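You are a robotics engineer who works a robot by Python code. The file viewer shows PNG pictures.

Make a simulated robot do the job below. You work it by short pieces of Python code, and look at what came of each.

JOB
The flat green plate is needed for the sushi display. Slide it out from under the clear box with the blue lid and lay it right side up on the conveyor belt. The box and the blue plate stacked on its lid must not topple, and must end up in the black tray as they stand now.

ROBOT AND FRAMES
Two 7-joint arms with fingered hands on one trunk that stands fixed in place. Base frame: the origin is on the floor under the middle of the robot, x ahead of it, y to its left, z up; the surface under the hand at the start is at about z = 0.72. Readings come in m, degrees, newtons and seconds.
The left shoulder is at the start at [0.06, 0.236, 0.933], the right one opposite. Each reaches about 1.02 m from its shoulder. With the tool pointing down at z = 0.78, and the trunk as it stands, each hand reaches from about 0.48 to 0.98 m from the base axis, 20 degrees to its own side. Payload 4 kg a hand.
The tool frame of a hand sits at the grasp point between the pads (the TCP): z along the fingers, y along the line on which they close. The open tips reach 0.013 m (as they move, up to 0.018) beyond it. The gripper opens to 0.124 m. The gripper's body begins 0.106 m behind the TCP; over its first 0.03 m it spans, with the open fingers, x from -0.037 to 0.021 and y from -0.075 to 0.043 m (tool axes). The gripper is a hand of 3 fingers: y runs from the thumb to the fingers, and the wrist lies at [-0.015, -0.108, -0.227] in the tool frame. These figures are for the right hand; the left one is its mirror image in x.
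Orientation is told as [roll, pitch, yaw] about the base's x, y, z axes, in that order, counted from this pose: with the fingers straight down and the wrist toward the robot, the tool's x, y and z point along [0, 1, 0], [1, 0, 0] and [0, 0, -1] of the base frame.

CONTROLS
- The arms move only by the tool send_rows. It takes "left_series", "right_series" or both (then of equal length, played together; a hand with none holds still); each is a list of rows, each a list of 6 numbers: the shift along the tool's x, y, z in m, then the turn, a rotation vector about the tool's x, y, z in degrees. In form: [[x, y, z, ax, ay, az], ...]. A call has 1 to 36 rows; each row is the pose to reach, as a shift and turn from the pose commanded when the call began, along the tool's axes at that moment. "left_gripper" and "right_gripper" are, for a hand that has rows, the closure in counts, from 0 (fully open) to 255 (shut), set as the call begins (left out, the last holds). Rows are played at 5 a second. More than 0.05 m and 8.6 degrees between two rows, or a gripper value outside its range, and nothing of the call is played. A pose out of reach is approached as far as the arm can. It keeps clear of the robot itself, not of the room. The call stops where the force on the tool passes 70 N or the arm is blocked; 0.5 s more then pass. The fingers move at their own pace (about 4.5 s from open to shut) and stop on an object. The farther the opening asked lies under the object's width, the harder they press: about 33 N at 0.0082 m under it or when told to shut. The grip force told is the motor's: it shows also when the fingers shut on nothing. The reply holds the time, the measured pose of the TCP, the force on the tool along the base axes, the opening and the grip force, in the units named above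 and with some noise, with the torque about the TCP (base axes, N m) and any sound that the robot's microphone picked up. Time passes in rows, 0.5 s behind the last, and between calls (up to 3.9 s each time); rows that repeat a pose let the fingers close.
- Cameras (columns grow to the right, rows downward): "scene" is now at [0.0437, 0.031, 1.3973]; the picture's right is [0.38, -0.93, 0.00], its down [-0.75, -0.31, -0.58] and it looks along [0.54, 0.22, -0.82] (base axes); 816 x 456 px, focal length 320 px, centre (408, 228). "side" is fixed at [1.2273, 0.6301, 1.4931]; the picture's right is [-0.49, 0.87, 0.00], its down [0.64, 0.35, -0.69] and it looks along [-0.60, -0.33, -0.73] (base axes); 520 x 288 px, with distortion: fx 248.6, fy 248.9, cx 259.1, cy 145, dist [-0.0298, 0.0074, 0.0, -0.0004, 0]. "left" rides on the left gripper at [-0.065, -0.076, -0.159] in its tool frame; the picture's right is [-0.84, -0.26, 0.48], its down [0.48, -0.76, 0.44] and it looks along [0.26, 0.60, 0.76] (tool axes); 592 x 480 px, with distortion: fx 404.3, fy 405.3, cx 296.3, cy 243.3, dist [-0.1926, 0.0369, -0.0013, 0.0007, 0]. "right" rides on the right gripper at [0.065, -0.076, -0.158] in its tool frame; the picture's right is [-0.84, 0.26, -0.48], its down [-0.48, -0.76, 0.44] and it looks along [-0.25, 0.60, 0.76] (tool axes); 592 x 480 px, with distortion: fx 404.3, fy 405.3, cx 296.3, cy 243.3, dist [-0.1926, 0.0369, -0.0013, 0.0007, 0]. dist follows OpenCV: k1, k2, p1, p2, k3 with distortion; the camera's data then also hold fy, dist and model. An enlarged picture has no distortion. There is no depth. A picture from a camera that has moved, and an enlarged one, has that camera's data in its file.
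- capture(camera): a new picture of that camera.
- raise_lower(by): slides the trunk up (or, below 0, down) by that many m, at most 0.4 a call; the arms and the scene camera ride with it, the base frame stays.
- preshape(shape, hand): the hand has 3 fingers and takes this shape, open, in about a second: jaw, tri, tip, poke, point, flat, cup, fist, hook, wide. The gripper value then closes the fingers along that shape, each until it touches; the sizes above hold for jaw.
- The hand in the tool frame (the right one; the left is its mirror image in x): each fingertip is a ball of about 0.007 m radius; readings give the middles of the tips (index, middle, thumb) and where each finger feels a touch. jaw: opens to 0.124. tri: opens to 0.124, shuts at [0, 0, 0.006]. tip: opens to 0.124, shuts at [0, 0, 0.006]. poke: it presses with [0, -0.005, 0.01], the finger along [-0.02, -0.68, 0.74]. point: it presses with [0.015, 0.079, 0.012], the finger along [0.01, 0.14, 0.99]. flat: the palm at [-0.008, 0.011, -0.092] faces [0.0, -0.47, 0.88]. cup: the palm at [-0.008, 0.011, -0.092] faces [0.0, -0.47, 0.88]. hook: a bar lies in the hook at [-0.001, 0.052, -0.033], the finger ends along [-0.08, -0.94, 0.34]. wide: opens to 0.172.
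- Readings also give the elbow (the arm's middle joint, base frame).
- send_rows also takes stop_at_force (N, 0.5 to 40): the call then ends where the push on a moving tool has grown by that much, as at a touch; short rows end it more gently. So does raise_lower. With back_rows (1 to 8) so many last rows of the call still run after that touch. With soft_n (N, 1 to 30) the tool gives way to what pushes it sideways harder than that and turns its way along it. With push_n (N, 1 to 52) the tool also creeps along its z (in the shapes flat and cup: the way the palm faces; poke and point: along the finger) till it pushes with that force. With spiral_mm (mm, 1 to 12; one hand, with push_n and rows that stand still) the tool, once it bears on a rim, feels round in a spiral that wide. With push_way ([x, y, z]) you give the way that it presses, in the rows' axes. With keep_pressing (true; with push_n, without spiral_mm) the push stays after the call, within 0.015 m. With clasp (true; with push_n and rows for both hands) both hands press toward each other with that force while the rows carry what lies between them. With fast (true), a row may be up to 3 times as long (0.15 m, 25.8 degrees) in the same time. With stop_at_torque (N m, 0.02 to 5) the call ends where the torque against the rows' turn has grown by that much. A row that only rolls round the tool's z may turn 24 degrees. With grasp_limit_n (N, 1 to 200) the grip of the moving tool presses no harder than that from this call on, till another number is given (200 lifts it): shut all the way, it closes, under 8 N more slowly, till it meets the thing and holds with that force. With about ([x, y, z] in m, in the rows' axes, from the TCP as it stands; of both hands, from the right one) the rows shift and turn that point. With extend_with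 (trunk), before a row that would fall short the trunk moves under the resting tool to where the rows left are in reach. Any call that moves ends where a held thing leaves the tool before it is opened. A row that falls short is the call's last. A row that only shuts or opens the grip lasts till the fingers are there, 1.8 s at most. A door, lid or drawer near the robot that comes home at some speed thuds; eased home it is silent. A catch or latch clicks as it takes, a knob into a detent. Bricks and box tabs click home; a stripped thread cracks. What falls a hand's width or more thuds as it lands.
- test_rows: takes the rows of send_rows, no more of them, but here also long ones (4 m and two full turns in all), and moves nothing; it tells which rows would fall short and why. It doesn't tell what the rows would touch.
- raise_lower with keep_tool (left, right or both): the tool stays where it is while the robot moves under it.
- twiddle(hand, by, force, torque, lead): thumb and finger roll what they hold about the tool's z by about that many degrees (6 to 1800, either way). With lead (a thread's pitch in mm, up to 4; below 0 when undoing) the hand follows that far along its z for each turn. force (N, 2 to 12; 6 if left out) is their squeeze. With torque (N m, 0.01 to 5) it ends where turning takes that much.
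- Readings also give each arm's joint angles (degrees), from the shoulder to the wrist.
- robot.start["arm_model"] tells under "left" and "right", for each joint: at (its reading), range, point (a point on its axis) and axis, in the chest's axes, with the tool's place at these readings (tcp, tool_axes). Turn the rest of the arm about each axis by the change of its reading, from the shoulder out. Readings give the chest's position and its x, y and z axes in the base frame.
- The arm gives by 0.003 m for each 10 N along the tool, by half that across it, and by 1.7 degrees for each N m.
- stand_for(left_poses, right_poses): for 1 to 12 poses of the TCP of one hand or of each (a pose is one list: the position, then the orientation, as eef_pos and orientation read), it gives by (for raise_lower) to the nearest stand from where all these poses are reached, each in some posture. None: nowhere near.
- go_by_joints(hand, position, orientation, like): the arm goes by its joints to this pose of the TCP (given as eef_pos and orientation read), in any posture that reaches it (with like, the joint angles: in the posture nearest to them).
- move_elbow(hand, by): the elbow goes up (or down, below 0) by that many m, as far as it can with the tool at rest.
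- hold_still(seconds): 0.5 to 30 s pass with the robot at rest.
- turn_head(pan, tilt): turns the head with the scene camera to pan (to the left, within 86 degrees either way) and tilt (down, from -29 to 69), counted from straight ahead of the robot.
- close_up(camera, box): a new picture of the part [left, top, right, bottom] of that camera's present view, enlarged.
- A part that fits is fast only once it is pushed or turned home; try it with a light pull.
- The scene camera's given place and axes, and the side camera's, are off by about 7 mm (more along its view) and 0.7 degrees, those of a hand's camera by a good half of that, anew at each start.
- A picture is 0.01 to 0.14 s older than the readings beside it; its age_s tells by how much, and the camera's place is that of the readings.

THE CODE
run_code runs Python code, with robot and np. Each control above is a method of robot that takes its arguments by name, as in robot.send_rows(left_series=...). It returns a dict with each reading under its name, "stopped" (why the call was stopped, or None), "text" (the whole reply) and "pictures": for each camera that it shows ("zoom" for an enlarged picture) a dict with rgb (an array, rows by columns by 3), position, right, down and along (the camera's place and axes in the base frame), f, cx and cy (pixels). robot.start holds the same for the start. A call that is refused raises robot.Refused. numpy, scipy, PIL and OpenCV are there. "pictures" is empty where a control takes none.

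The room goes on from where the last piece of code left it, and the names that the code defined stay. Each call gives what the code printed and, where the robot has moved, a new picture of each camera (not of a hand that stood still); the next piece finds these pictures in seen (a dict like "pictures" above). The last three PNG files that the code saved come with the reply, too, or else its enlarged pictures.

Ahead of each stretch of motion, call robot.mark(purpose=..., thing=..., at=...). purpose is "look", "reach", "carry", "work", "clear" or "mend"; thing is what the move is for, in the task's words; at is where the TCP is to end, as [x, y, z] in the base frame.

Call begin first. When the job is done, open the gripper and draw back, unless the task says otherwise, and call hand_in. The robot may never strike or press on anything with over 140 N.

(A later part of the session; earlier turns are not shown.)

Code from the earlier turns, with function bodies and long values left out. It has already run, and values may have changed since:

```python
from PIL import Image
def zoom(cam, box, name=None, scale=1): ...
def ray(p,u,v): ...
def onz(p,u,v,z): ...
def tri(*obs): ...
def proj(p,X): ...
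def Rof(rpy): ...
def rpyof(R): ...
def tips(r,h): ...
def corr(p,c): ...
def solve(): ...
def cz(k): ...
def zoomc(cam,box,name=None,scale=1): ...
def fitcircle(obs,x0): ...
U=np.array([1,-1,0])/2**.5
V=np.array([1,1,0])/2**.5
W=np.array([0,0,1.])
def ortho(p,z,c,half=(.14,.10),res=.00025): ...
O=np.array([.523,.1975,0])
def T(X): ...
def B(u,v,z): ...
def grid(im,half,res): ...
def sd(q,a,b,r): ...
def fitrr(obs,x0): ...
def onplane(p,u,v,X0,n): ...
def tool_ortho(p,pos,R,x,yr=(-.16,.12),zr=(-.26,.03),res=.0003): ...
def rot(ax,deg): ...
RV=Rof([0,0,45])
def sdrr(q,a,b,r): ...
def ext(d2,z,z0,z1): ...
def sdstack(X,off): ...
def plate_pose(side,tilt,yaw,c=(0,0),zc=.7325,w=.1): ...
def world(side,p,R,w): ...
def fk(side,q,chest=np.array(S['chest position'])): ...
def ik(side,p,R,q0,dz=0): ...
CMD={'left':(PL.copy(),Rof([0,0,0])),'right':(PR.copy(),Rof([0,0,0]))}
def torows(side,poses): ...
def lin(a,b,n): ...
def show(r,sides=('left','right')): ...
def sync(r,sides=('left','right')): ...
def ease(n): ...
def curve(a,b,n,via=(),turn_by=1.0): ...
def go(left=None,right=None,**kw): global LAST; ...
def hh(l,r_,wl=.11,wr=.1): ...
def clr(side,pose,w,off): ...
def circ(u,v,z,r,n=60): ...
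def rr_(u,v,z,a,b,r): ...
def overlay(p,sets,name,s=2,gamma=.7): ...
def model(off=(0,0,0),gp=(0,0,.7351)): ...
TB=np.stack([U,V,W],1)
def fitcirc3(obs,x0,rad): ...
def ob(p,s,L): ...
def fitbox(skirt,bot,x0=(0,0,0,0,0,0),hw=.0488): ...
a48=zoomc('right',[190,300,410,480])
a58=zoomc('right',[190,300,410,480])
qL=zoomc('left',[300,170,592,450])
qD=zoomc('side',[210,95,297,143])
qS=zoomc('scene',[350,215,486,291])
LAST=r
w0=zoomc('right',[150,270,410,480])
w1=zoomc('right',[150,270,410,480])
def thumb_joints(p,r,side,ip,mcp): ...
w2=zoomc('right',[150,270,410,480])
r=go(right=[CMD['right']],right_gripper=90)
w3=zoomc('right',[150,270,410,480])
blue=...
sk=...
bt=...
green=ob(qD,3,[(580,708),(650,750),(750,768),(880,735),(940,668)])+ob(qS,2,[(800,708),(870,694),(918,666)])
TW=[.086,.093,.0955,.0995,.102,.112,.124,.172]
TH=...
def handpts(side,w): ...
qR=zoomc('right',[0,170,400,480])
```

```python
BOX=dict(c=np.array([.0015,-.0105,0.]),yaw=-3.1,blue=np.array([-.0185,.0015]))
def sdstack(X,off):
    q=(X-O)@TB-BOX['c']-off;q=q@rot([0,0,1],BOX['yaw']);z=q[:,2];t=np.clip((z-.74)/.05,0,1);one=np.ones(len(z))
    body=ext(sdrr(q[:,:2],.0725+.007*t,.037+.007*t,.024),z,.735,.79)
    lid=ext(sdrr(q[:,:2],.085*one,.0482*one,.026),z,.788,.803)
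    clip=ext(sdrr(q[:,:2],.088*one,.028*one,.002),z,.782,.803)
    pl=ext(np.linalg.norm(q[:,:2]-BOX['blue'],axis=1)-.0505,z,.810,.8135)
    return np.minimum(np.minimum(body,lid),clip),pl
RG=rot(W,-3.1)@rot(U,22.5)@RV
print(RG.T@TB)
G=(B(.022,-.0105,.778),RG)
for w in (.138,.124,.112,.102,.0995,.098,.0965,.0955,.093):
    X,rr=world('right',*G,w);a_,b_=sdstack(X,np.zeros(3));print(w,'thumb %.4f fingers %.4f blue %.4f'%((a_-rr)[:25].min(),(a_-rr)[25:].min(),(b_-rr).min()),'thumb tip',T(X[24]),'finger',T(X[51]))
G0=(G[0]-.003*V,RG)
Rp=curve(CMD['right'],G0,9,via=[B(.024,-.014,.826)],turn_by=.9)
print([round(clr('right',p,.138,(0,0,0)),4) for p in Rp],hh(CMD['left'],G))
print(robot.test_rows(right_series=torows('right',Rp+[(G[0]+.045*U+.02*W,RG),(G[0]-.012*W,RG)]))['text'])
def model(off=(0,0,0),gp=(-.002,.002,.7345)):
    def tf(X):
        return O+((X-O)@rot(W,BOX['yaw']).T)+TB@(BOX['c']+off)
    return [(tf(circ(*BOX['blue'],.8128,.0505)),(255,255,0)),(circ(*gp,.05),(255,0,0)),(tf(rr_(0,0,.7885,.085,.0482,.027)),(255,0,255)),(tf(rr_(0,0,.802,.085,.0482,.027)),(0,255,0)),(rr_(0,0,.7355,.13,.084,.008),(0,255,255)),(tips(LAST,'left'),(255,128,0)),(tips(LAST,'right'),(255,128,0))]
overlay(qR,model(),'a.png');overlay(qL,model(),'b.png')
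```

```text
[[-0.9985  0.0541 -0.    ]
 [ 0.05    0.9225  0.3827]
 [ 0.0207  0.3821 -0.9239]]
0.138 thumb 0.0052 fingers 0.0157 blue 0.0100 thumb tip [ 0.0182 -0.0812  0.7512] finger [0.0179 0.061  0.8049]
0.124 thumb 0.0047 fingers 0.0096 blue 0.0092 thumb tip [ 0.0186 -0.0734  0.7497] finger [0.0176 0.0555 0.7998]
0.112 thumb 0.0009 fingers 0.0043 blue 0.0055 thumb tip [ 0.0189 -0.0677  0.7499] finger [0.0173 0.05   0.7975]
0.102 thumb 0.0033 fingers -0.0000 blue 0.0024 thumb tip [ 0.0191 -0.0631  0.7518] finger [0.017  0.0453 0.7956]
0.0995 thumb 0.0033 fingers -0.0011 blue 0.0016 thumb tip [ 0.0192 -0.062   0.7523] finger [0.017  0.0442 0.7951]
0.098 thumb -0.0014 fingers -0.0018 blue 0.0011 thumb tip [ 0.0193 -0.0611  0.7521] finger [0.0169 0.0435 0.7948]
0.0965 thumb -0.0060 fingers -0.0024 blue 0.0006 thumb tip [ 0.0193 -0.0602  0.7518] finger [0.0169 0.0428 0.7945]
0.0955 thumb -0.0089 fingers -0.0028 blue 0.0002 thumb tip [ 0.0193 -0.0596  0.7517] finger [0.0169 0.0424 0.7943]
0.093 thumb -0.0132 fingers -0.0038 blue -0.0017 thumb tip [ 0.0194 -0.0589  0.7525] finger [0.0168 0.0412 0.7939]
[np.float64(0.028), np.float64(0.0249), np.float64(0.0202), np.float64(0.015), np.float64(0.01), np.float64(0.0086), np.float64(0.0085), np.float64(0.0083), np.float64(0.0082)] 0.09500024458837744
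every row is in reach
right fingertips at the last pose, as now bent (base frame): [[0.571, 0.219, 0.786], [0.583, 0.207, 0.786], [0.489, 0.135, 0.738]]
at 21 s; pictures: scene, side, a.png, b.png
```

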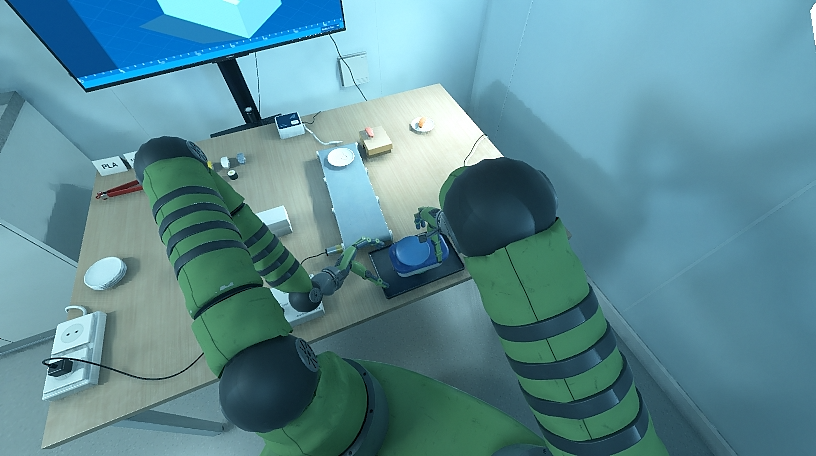

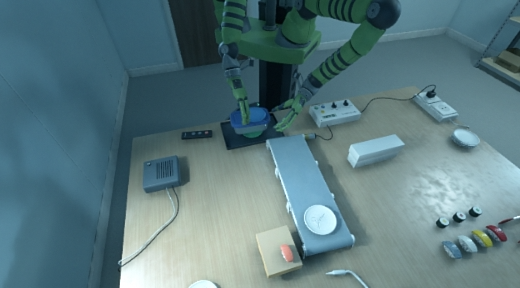

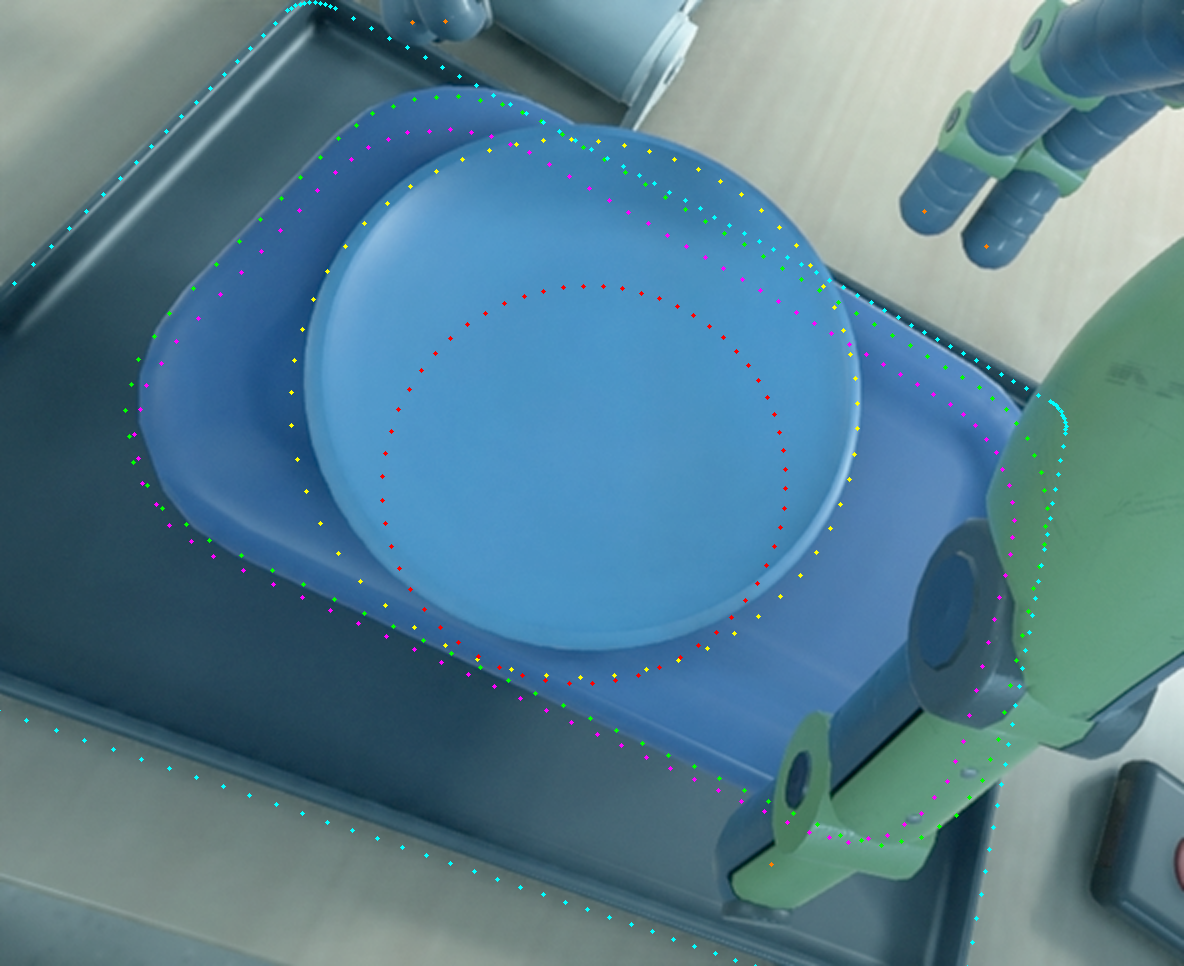

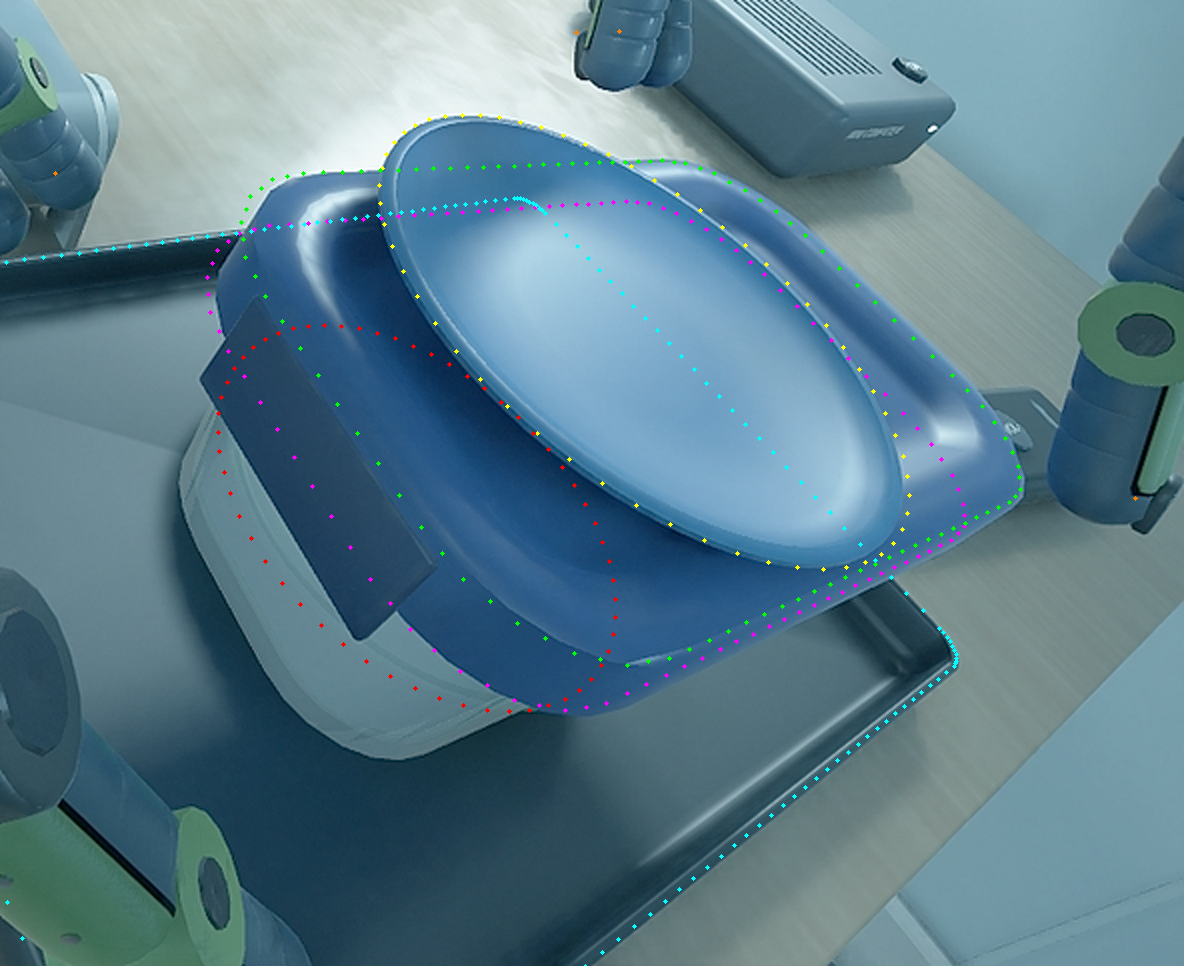

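```python
sync(LAST,['right'])
G0=(B(.0245,-.012,.7775),RG)
robot.mark(purpose='mend',thing='clear box with the blue lid',at=[float(x) for x in G0[0]])
Rp=curve(CMD['right'],G0,11,via=[B(.026,-.013,.826)],turn_by=.9)
r=go(right=Rp,right_gripper=60)
def looks(m=None,L=[300,130,592,450]):
    global qL,qR,qD,qS
    qL=zoomc('left',L);qR=zoomc('right',[0,100,420,480]);qD=zoomc('side',[210,95,297,143]);qS=zoomc('scene',[350,215,486,291])
    m=m if m is not None else []
    overlay(qL,m,'a.png');overlay(qR,m,'b.png');overlay(qD,m,'c.png',3)
looks(model())
```

```text
t 23.4 stopped None
right tcp(uvz) [ 0.0241 -0.0128  0.7773] [-0.4, -22.4, 41.9] F [0.0, 1.0, -0.6] M [-0.05, -0.01, 0.02] w 0.1338 gf 0.0 q [-73.7, 87.9, -44.7, 116.3, -8.1, -57.2, 41.8]
  tips [array([0.0204, 0.0568, 0.8023]), array([0.0365, 0.0555, 0.8025]), array([ 0.0203, -0.0804,  0.7494])]
   right joints allow a turn about the tool's z of [60.0, -160.0]
at 23 s; pictures: scene, right, side, a.png, b.png, c.png
```

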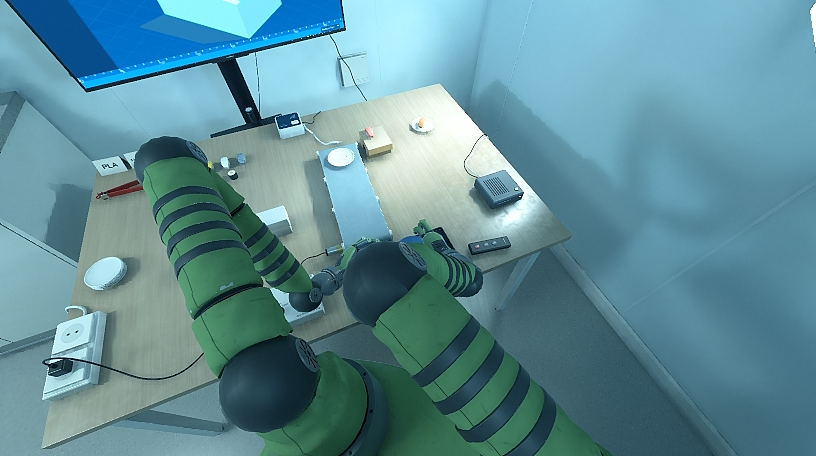

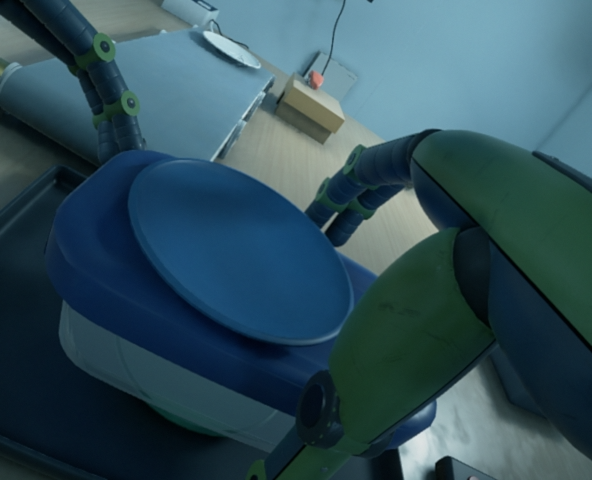

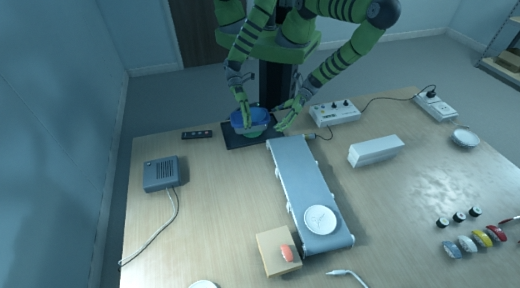

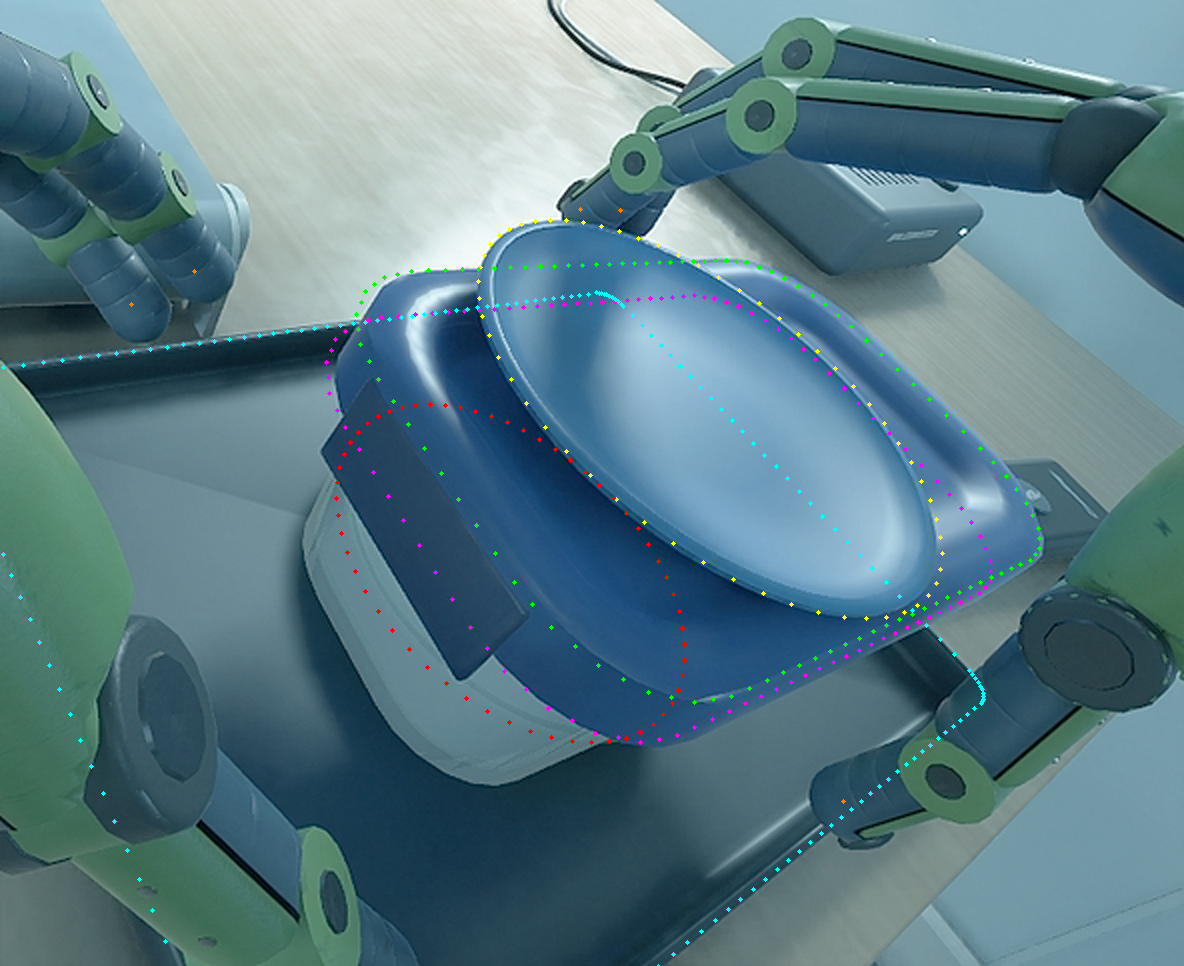

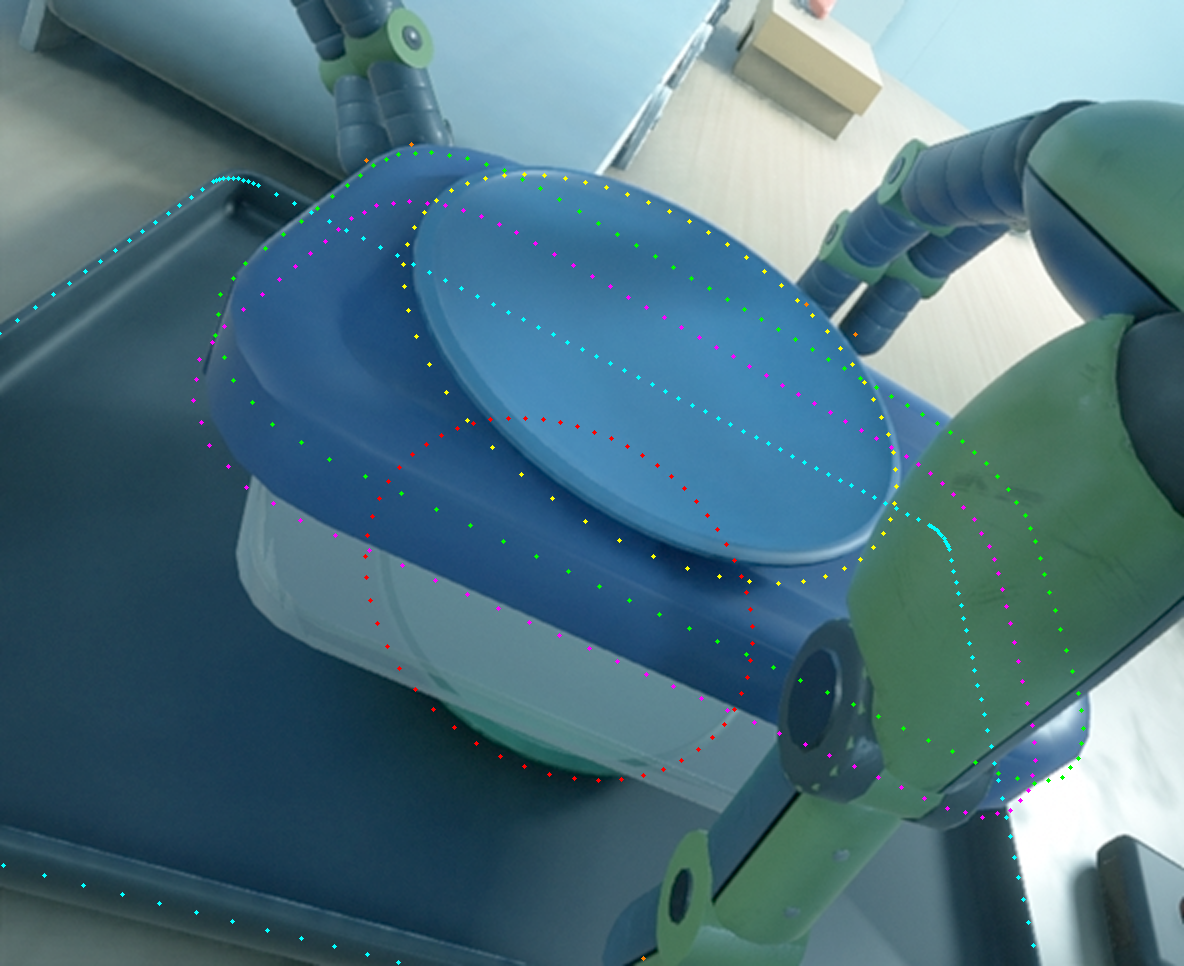

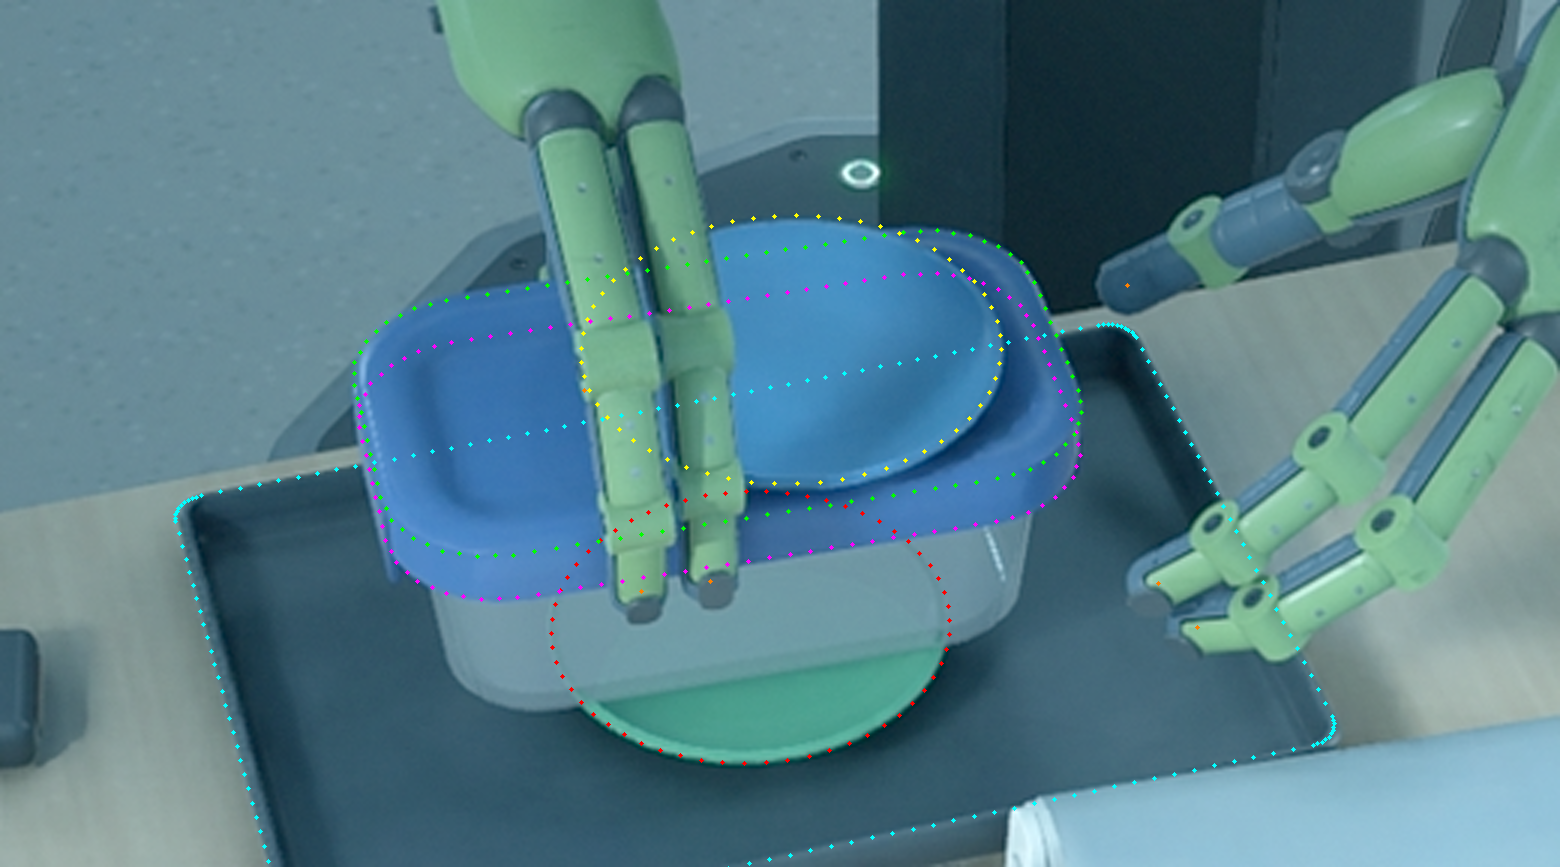

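```python
G1=(B(.0245,-.0085,.7775),RG)
robot.mark(purpose='mend',thing='clear box with the blue lid',at=[float(x) for x in G1[0]])
r=go(right=curve(CMD['right'],G1,5),right_gripper=98,grasp_limit_n=15)
looks(model(),[400,170,592,400])
```

```text
t 25.7 stopped None
right tcp(uvz) [ 0.0234 -0.0077  0.7762] [-0.4, -22.4, 41.9] F [0.0, 0.3, 0.3] M [0.0, 0.02, -0.01] w 0.1057 gf 0.1 q [-73.5, 87.9, -44.7, 115.7, -8.3, -56.7, 41.8]
  tips [array([0.0184, 0.0504, 0.7944]), array([0.0351, 0.0496, 0.7948]), array([ 0.0209, -0.0626,  0.7492])]
   right joints allow a turn about the tool's z of [60.0, -160.0]
at 26 s; pictures: scene, right, side, a.png, b.png, c.png
```

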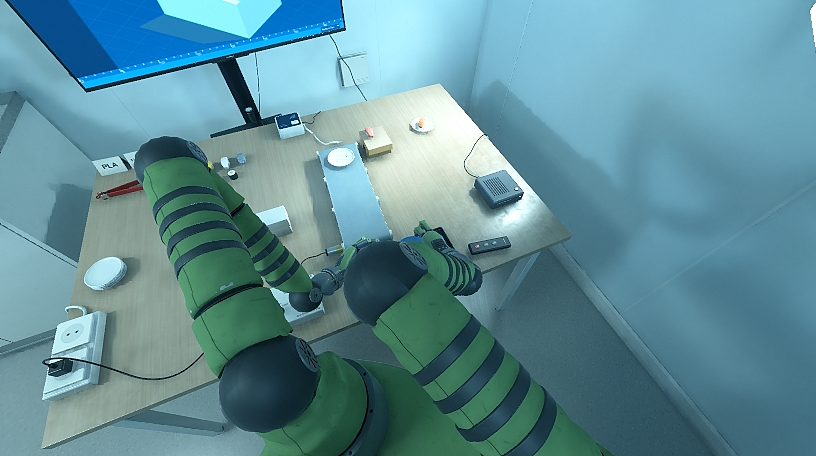

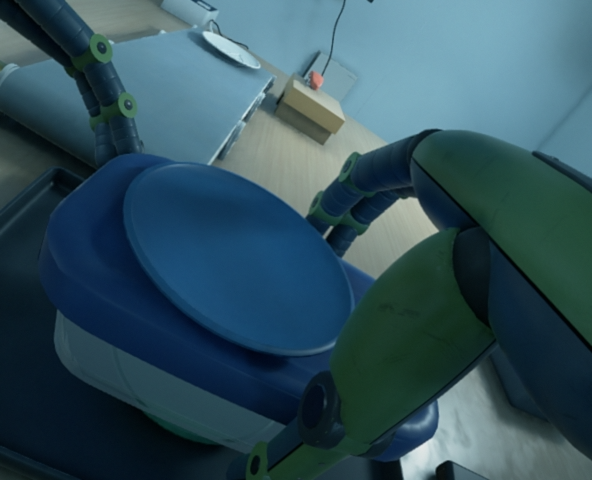

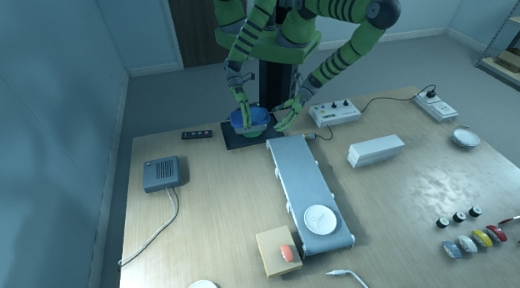

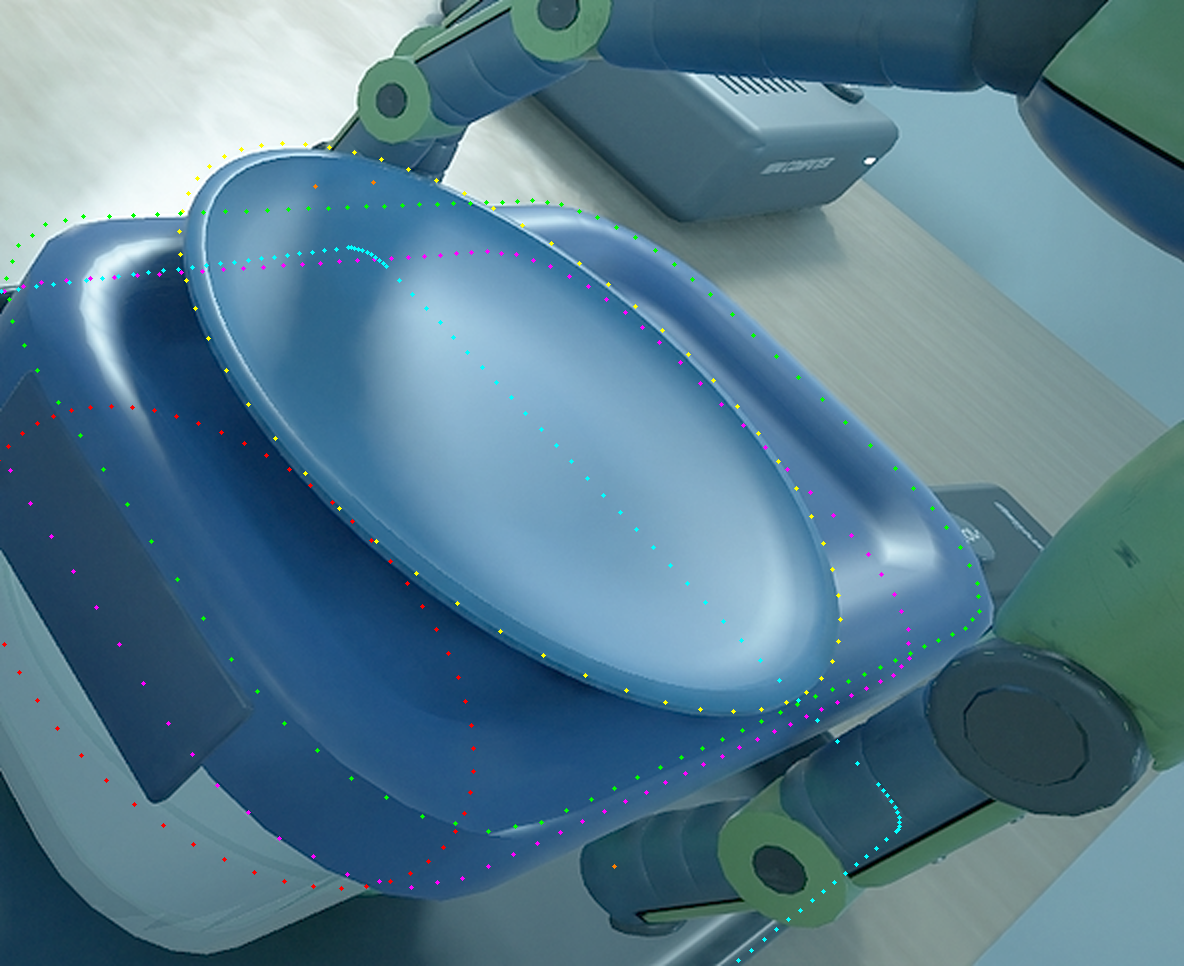

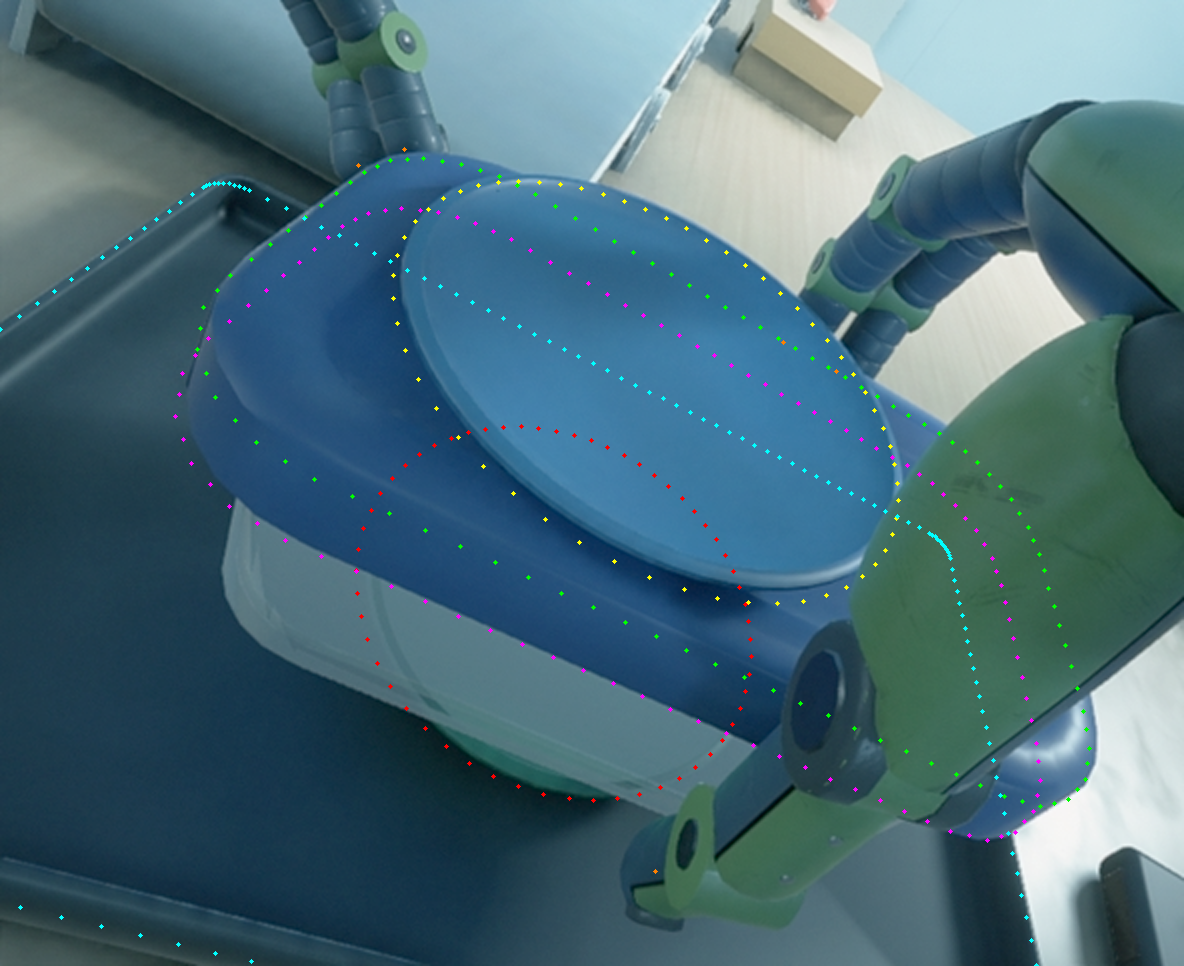

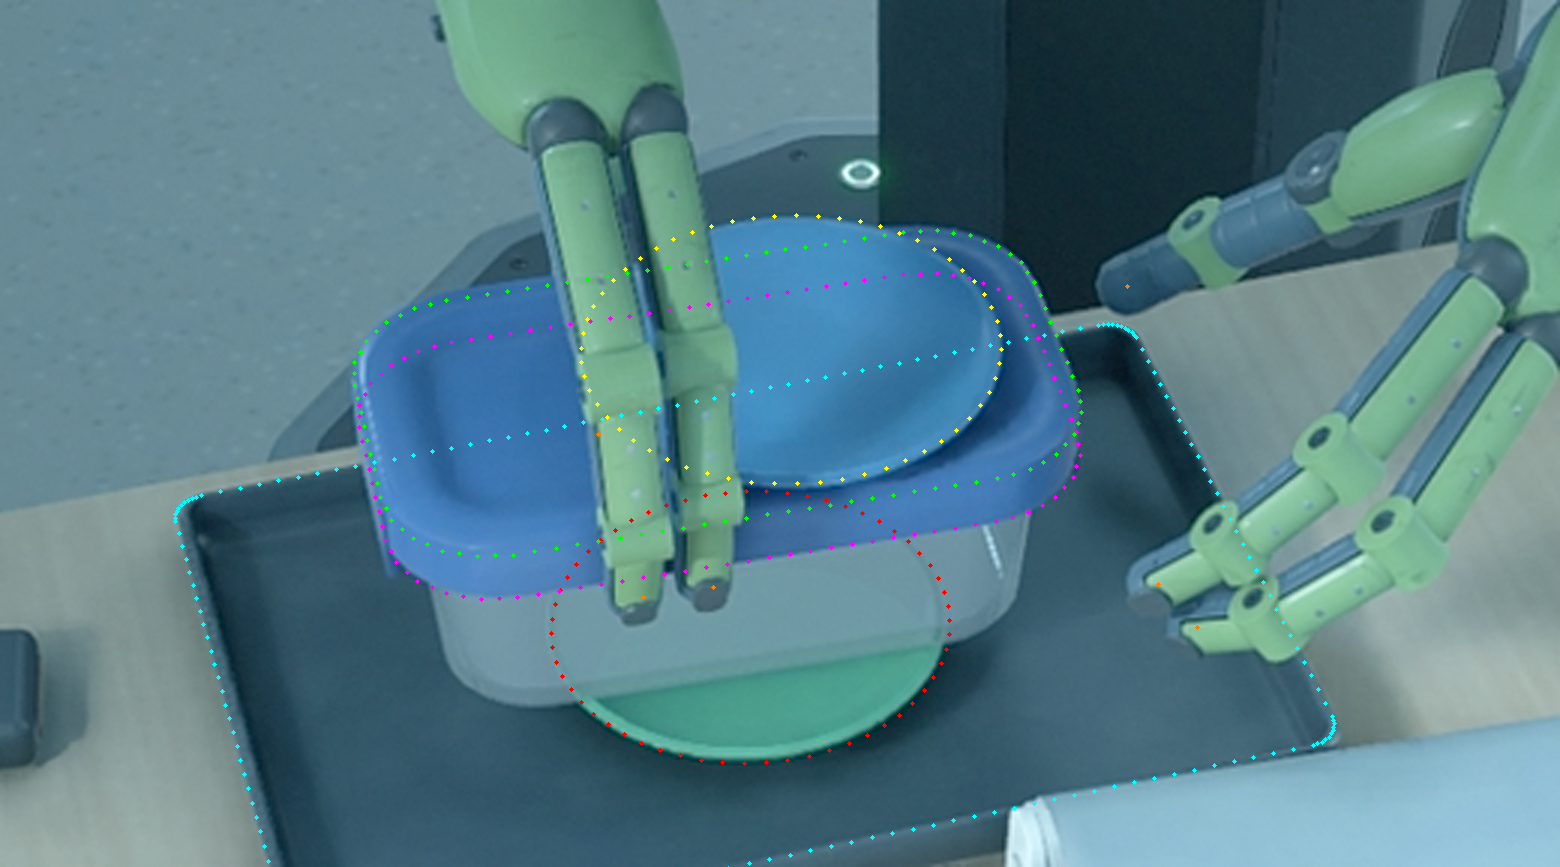

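```python
G2=(B(.0245,-.0115,.7778),RG)
robot.mark(purpose='mend',thing='clear box with the blue lid',at=[float(x) for x in G2[0]])
r=go(right=[G2]*4,right_gripper=112,grasp_limit_n=15)
looks(model(),[400,170,592,400])
```

```text
t 27.0 stopped None
right tcp(uvz) [ 0.0264 -0.012   0.7769] [-0.4, -22.4, 41.9] F [-0.3, 0.4, 0.2] M [0.0, 0.01, 0.0] w 0.0967 gf 0.0 q [-73.6, 87.8, -44.6, 116.2, -8.2, -57.1, 41.7]
  tips [array([0.0216, 0.0416, 0.793 ]), array([0.038 , 0.0417, 0.7934]), array([ 0.0248, -0.0628,  0.7509])]
   left_mean force [-0.06, -0.24, -0.24]
   right_mean force [0.29, 0.07, -0.03]
   right joints allow a turn about the tool's z of [60.0, -160.0]
at 27 s; pictures: scene, right, side, a.png, b.png, c.png
```

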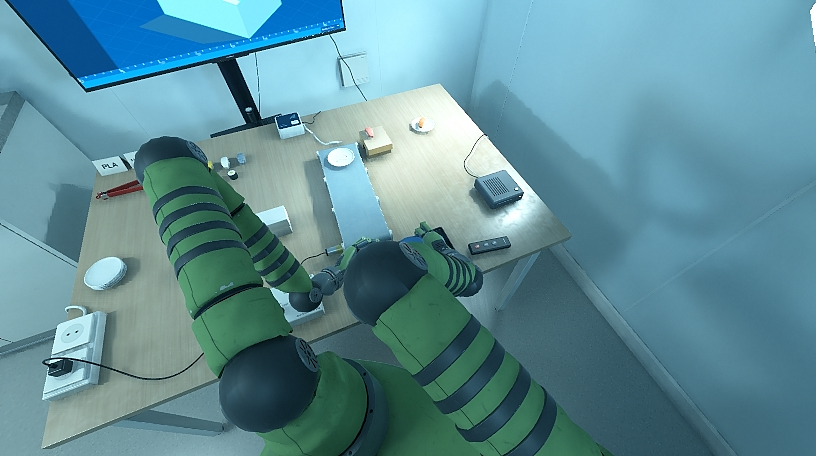

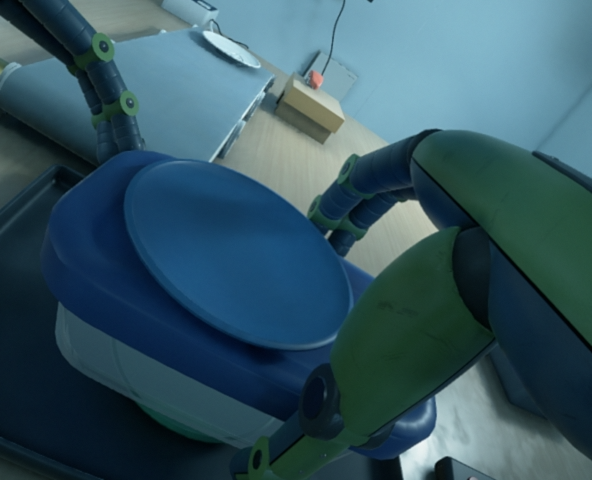

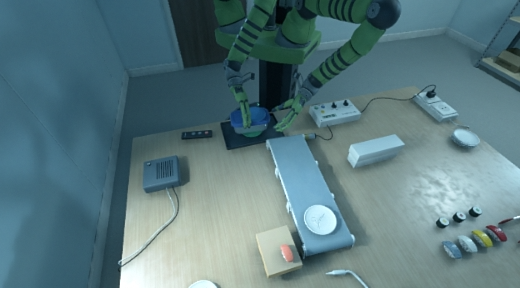

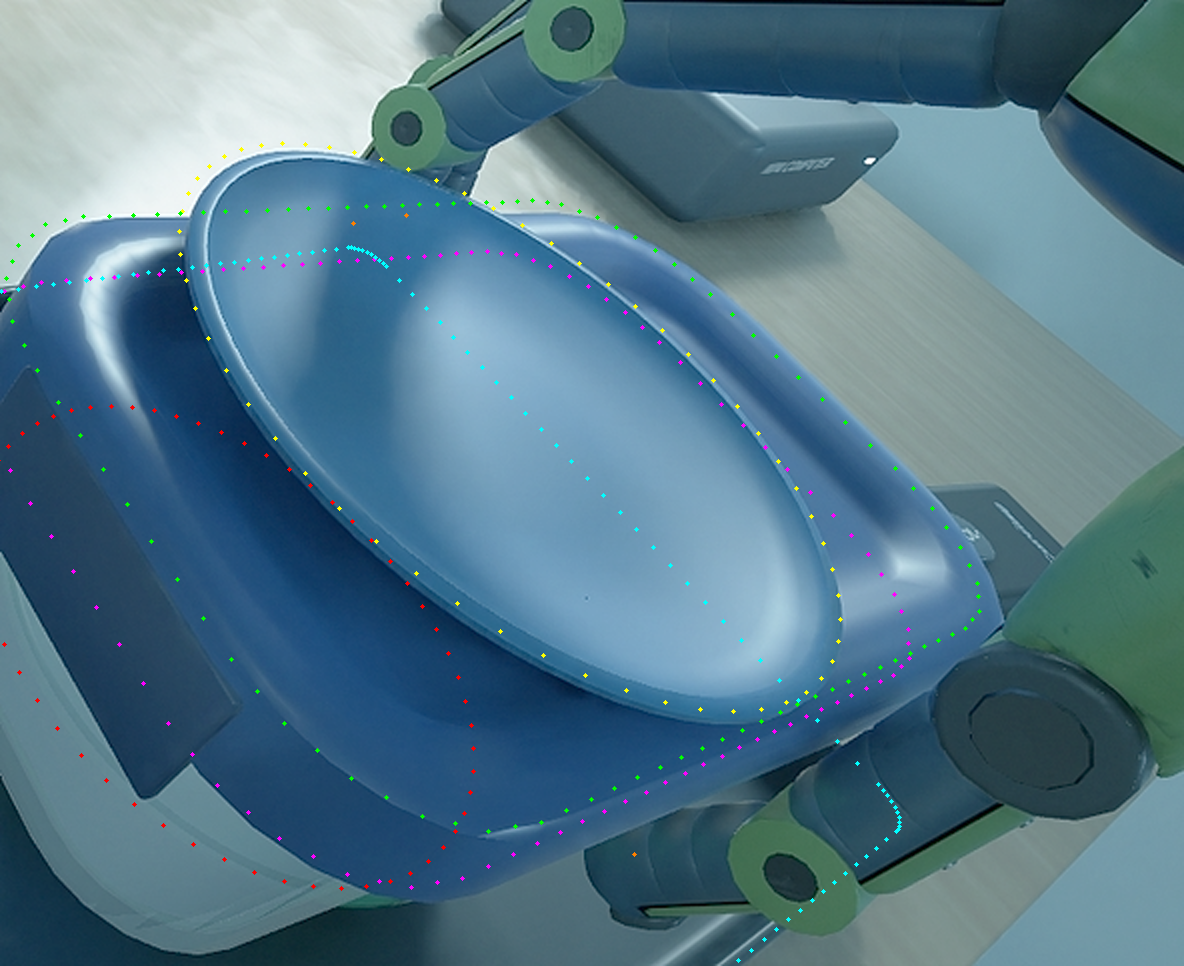

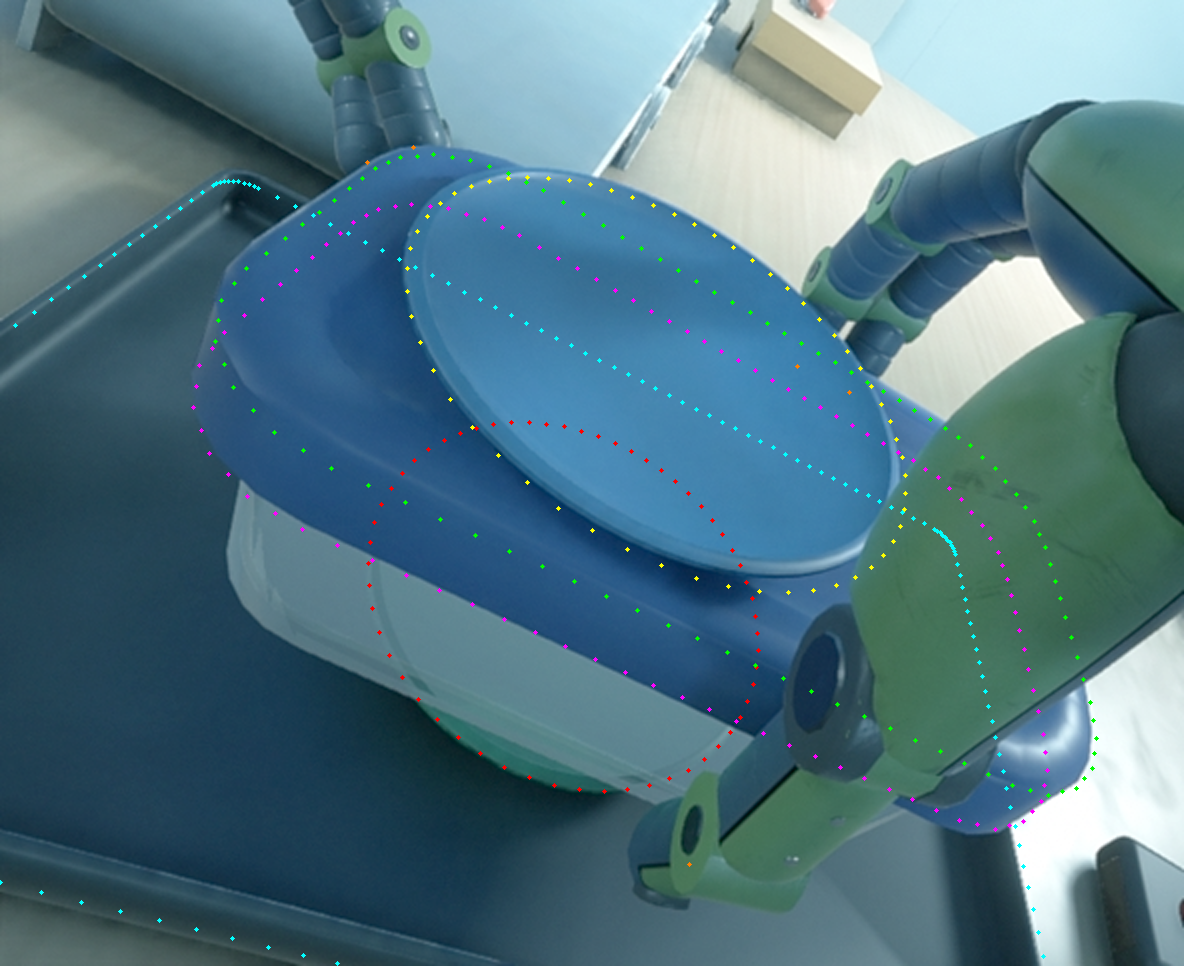

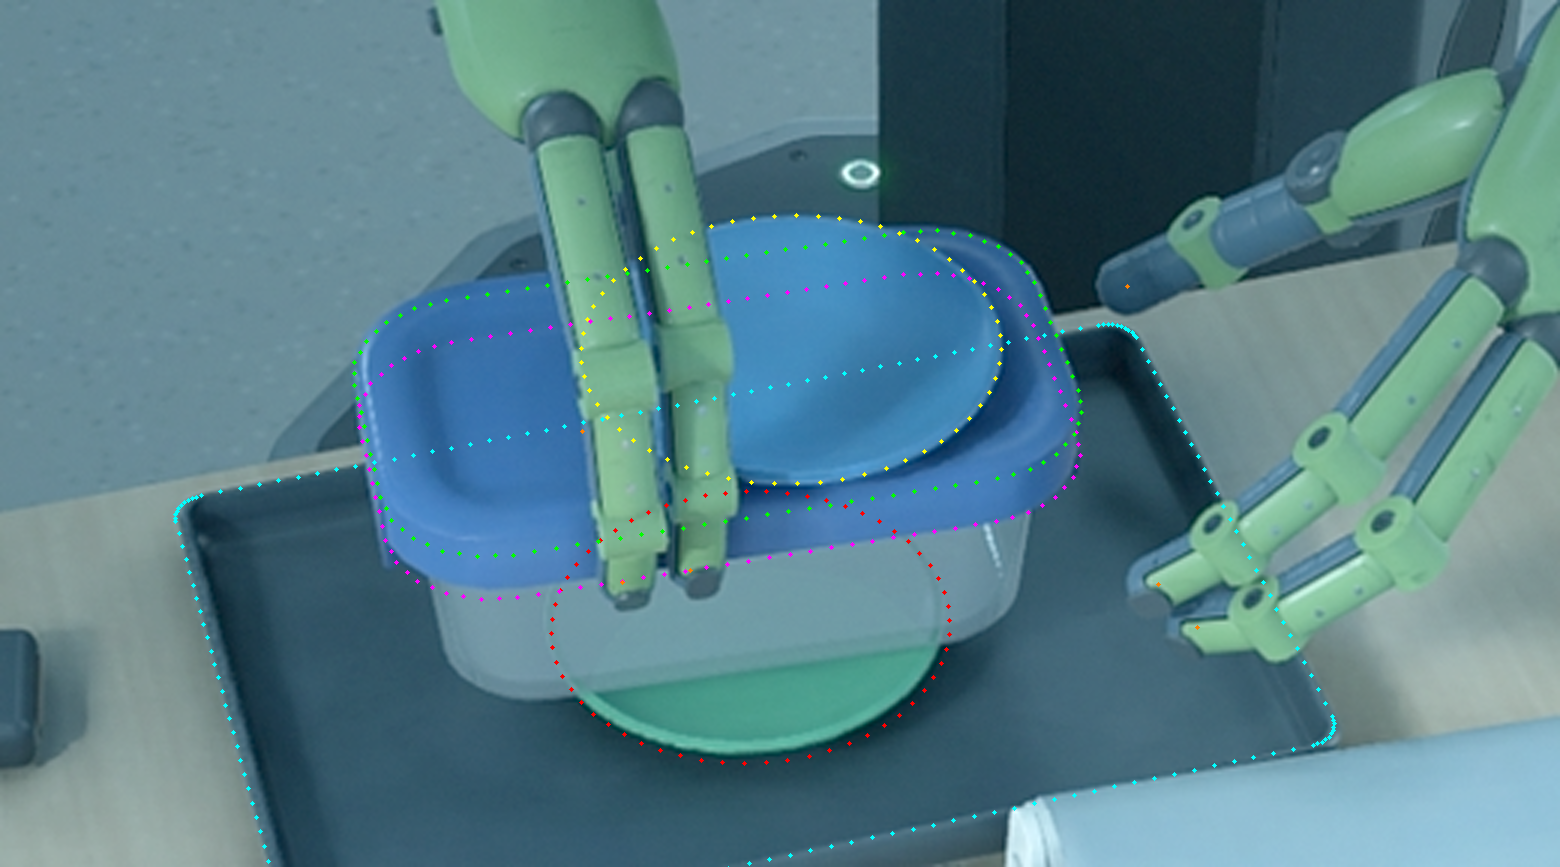

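```python
r=go(right=[G2]*5,right_gripper=117,grasp_limit_n=14)
print(r['right_fingertips'])
looks(model(),[400,170,592,400])
```

```text
t 28.4 stopped None
right tcp(uvz) [ 0.0264 -0.012   0.7767] [-0.4, -22.4, 41.9] F [0.1, 0.3, 0.4] M [-0.01, -0.03, 0.01] w 0.0968 gf 14.1 q [-73.6, 87.8, -44.6, 116.2, -8.2, -57.0, 41.7]
  tips [array([0.0216, 0.0434, 0.7943]), array([0.0381, 0.0415, 0.7941]), array([ 0.0227, -0.0581,  0.7494])]
   left_mean force [-0.07, 0.11, -0.02]
   right_mean force [-0.13, 0.05, 0.01]
   right_touch [[0.0092, 0.055, -0.002], [-0.0083, 0.0534, 0.0035], [0.002, -0.0389, -0.0299]]
   right joints allow a turn about the tool's z of [60.0, -160.0]
[[0.0079, 0.0576, 0.0046], [-0.0087, 0.0566, 0.0046], [0.0013, -0.0531, 0.0076]]
at 28 s; pictures: scene, side, a.png, b.png, c.png
```

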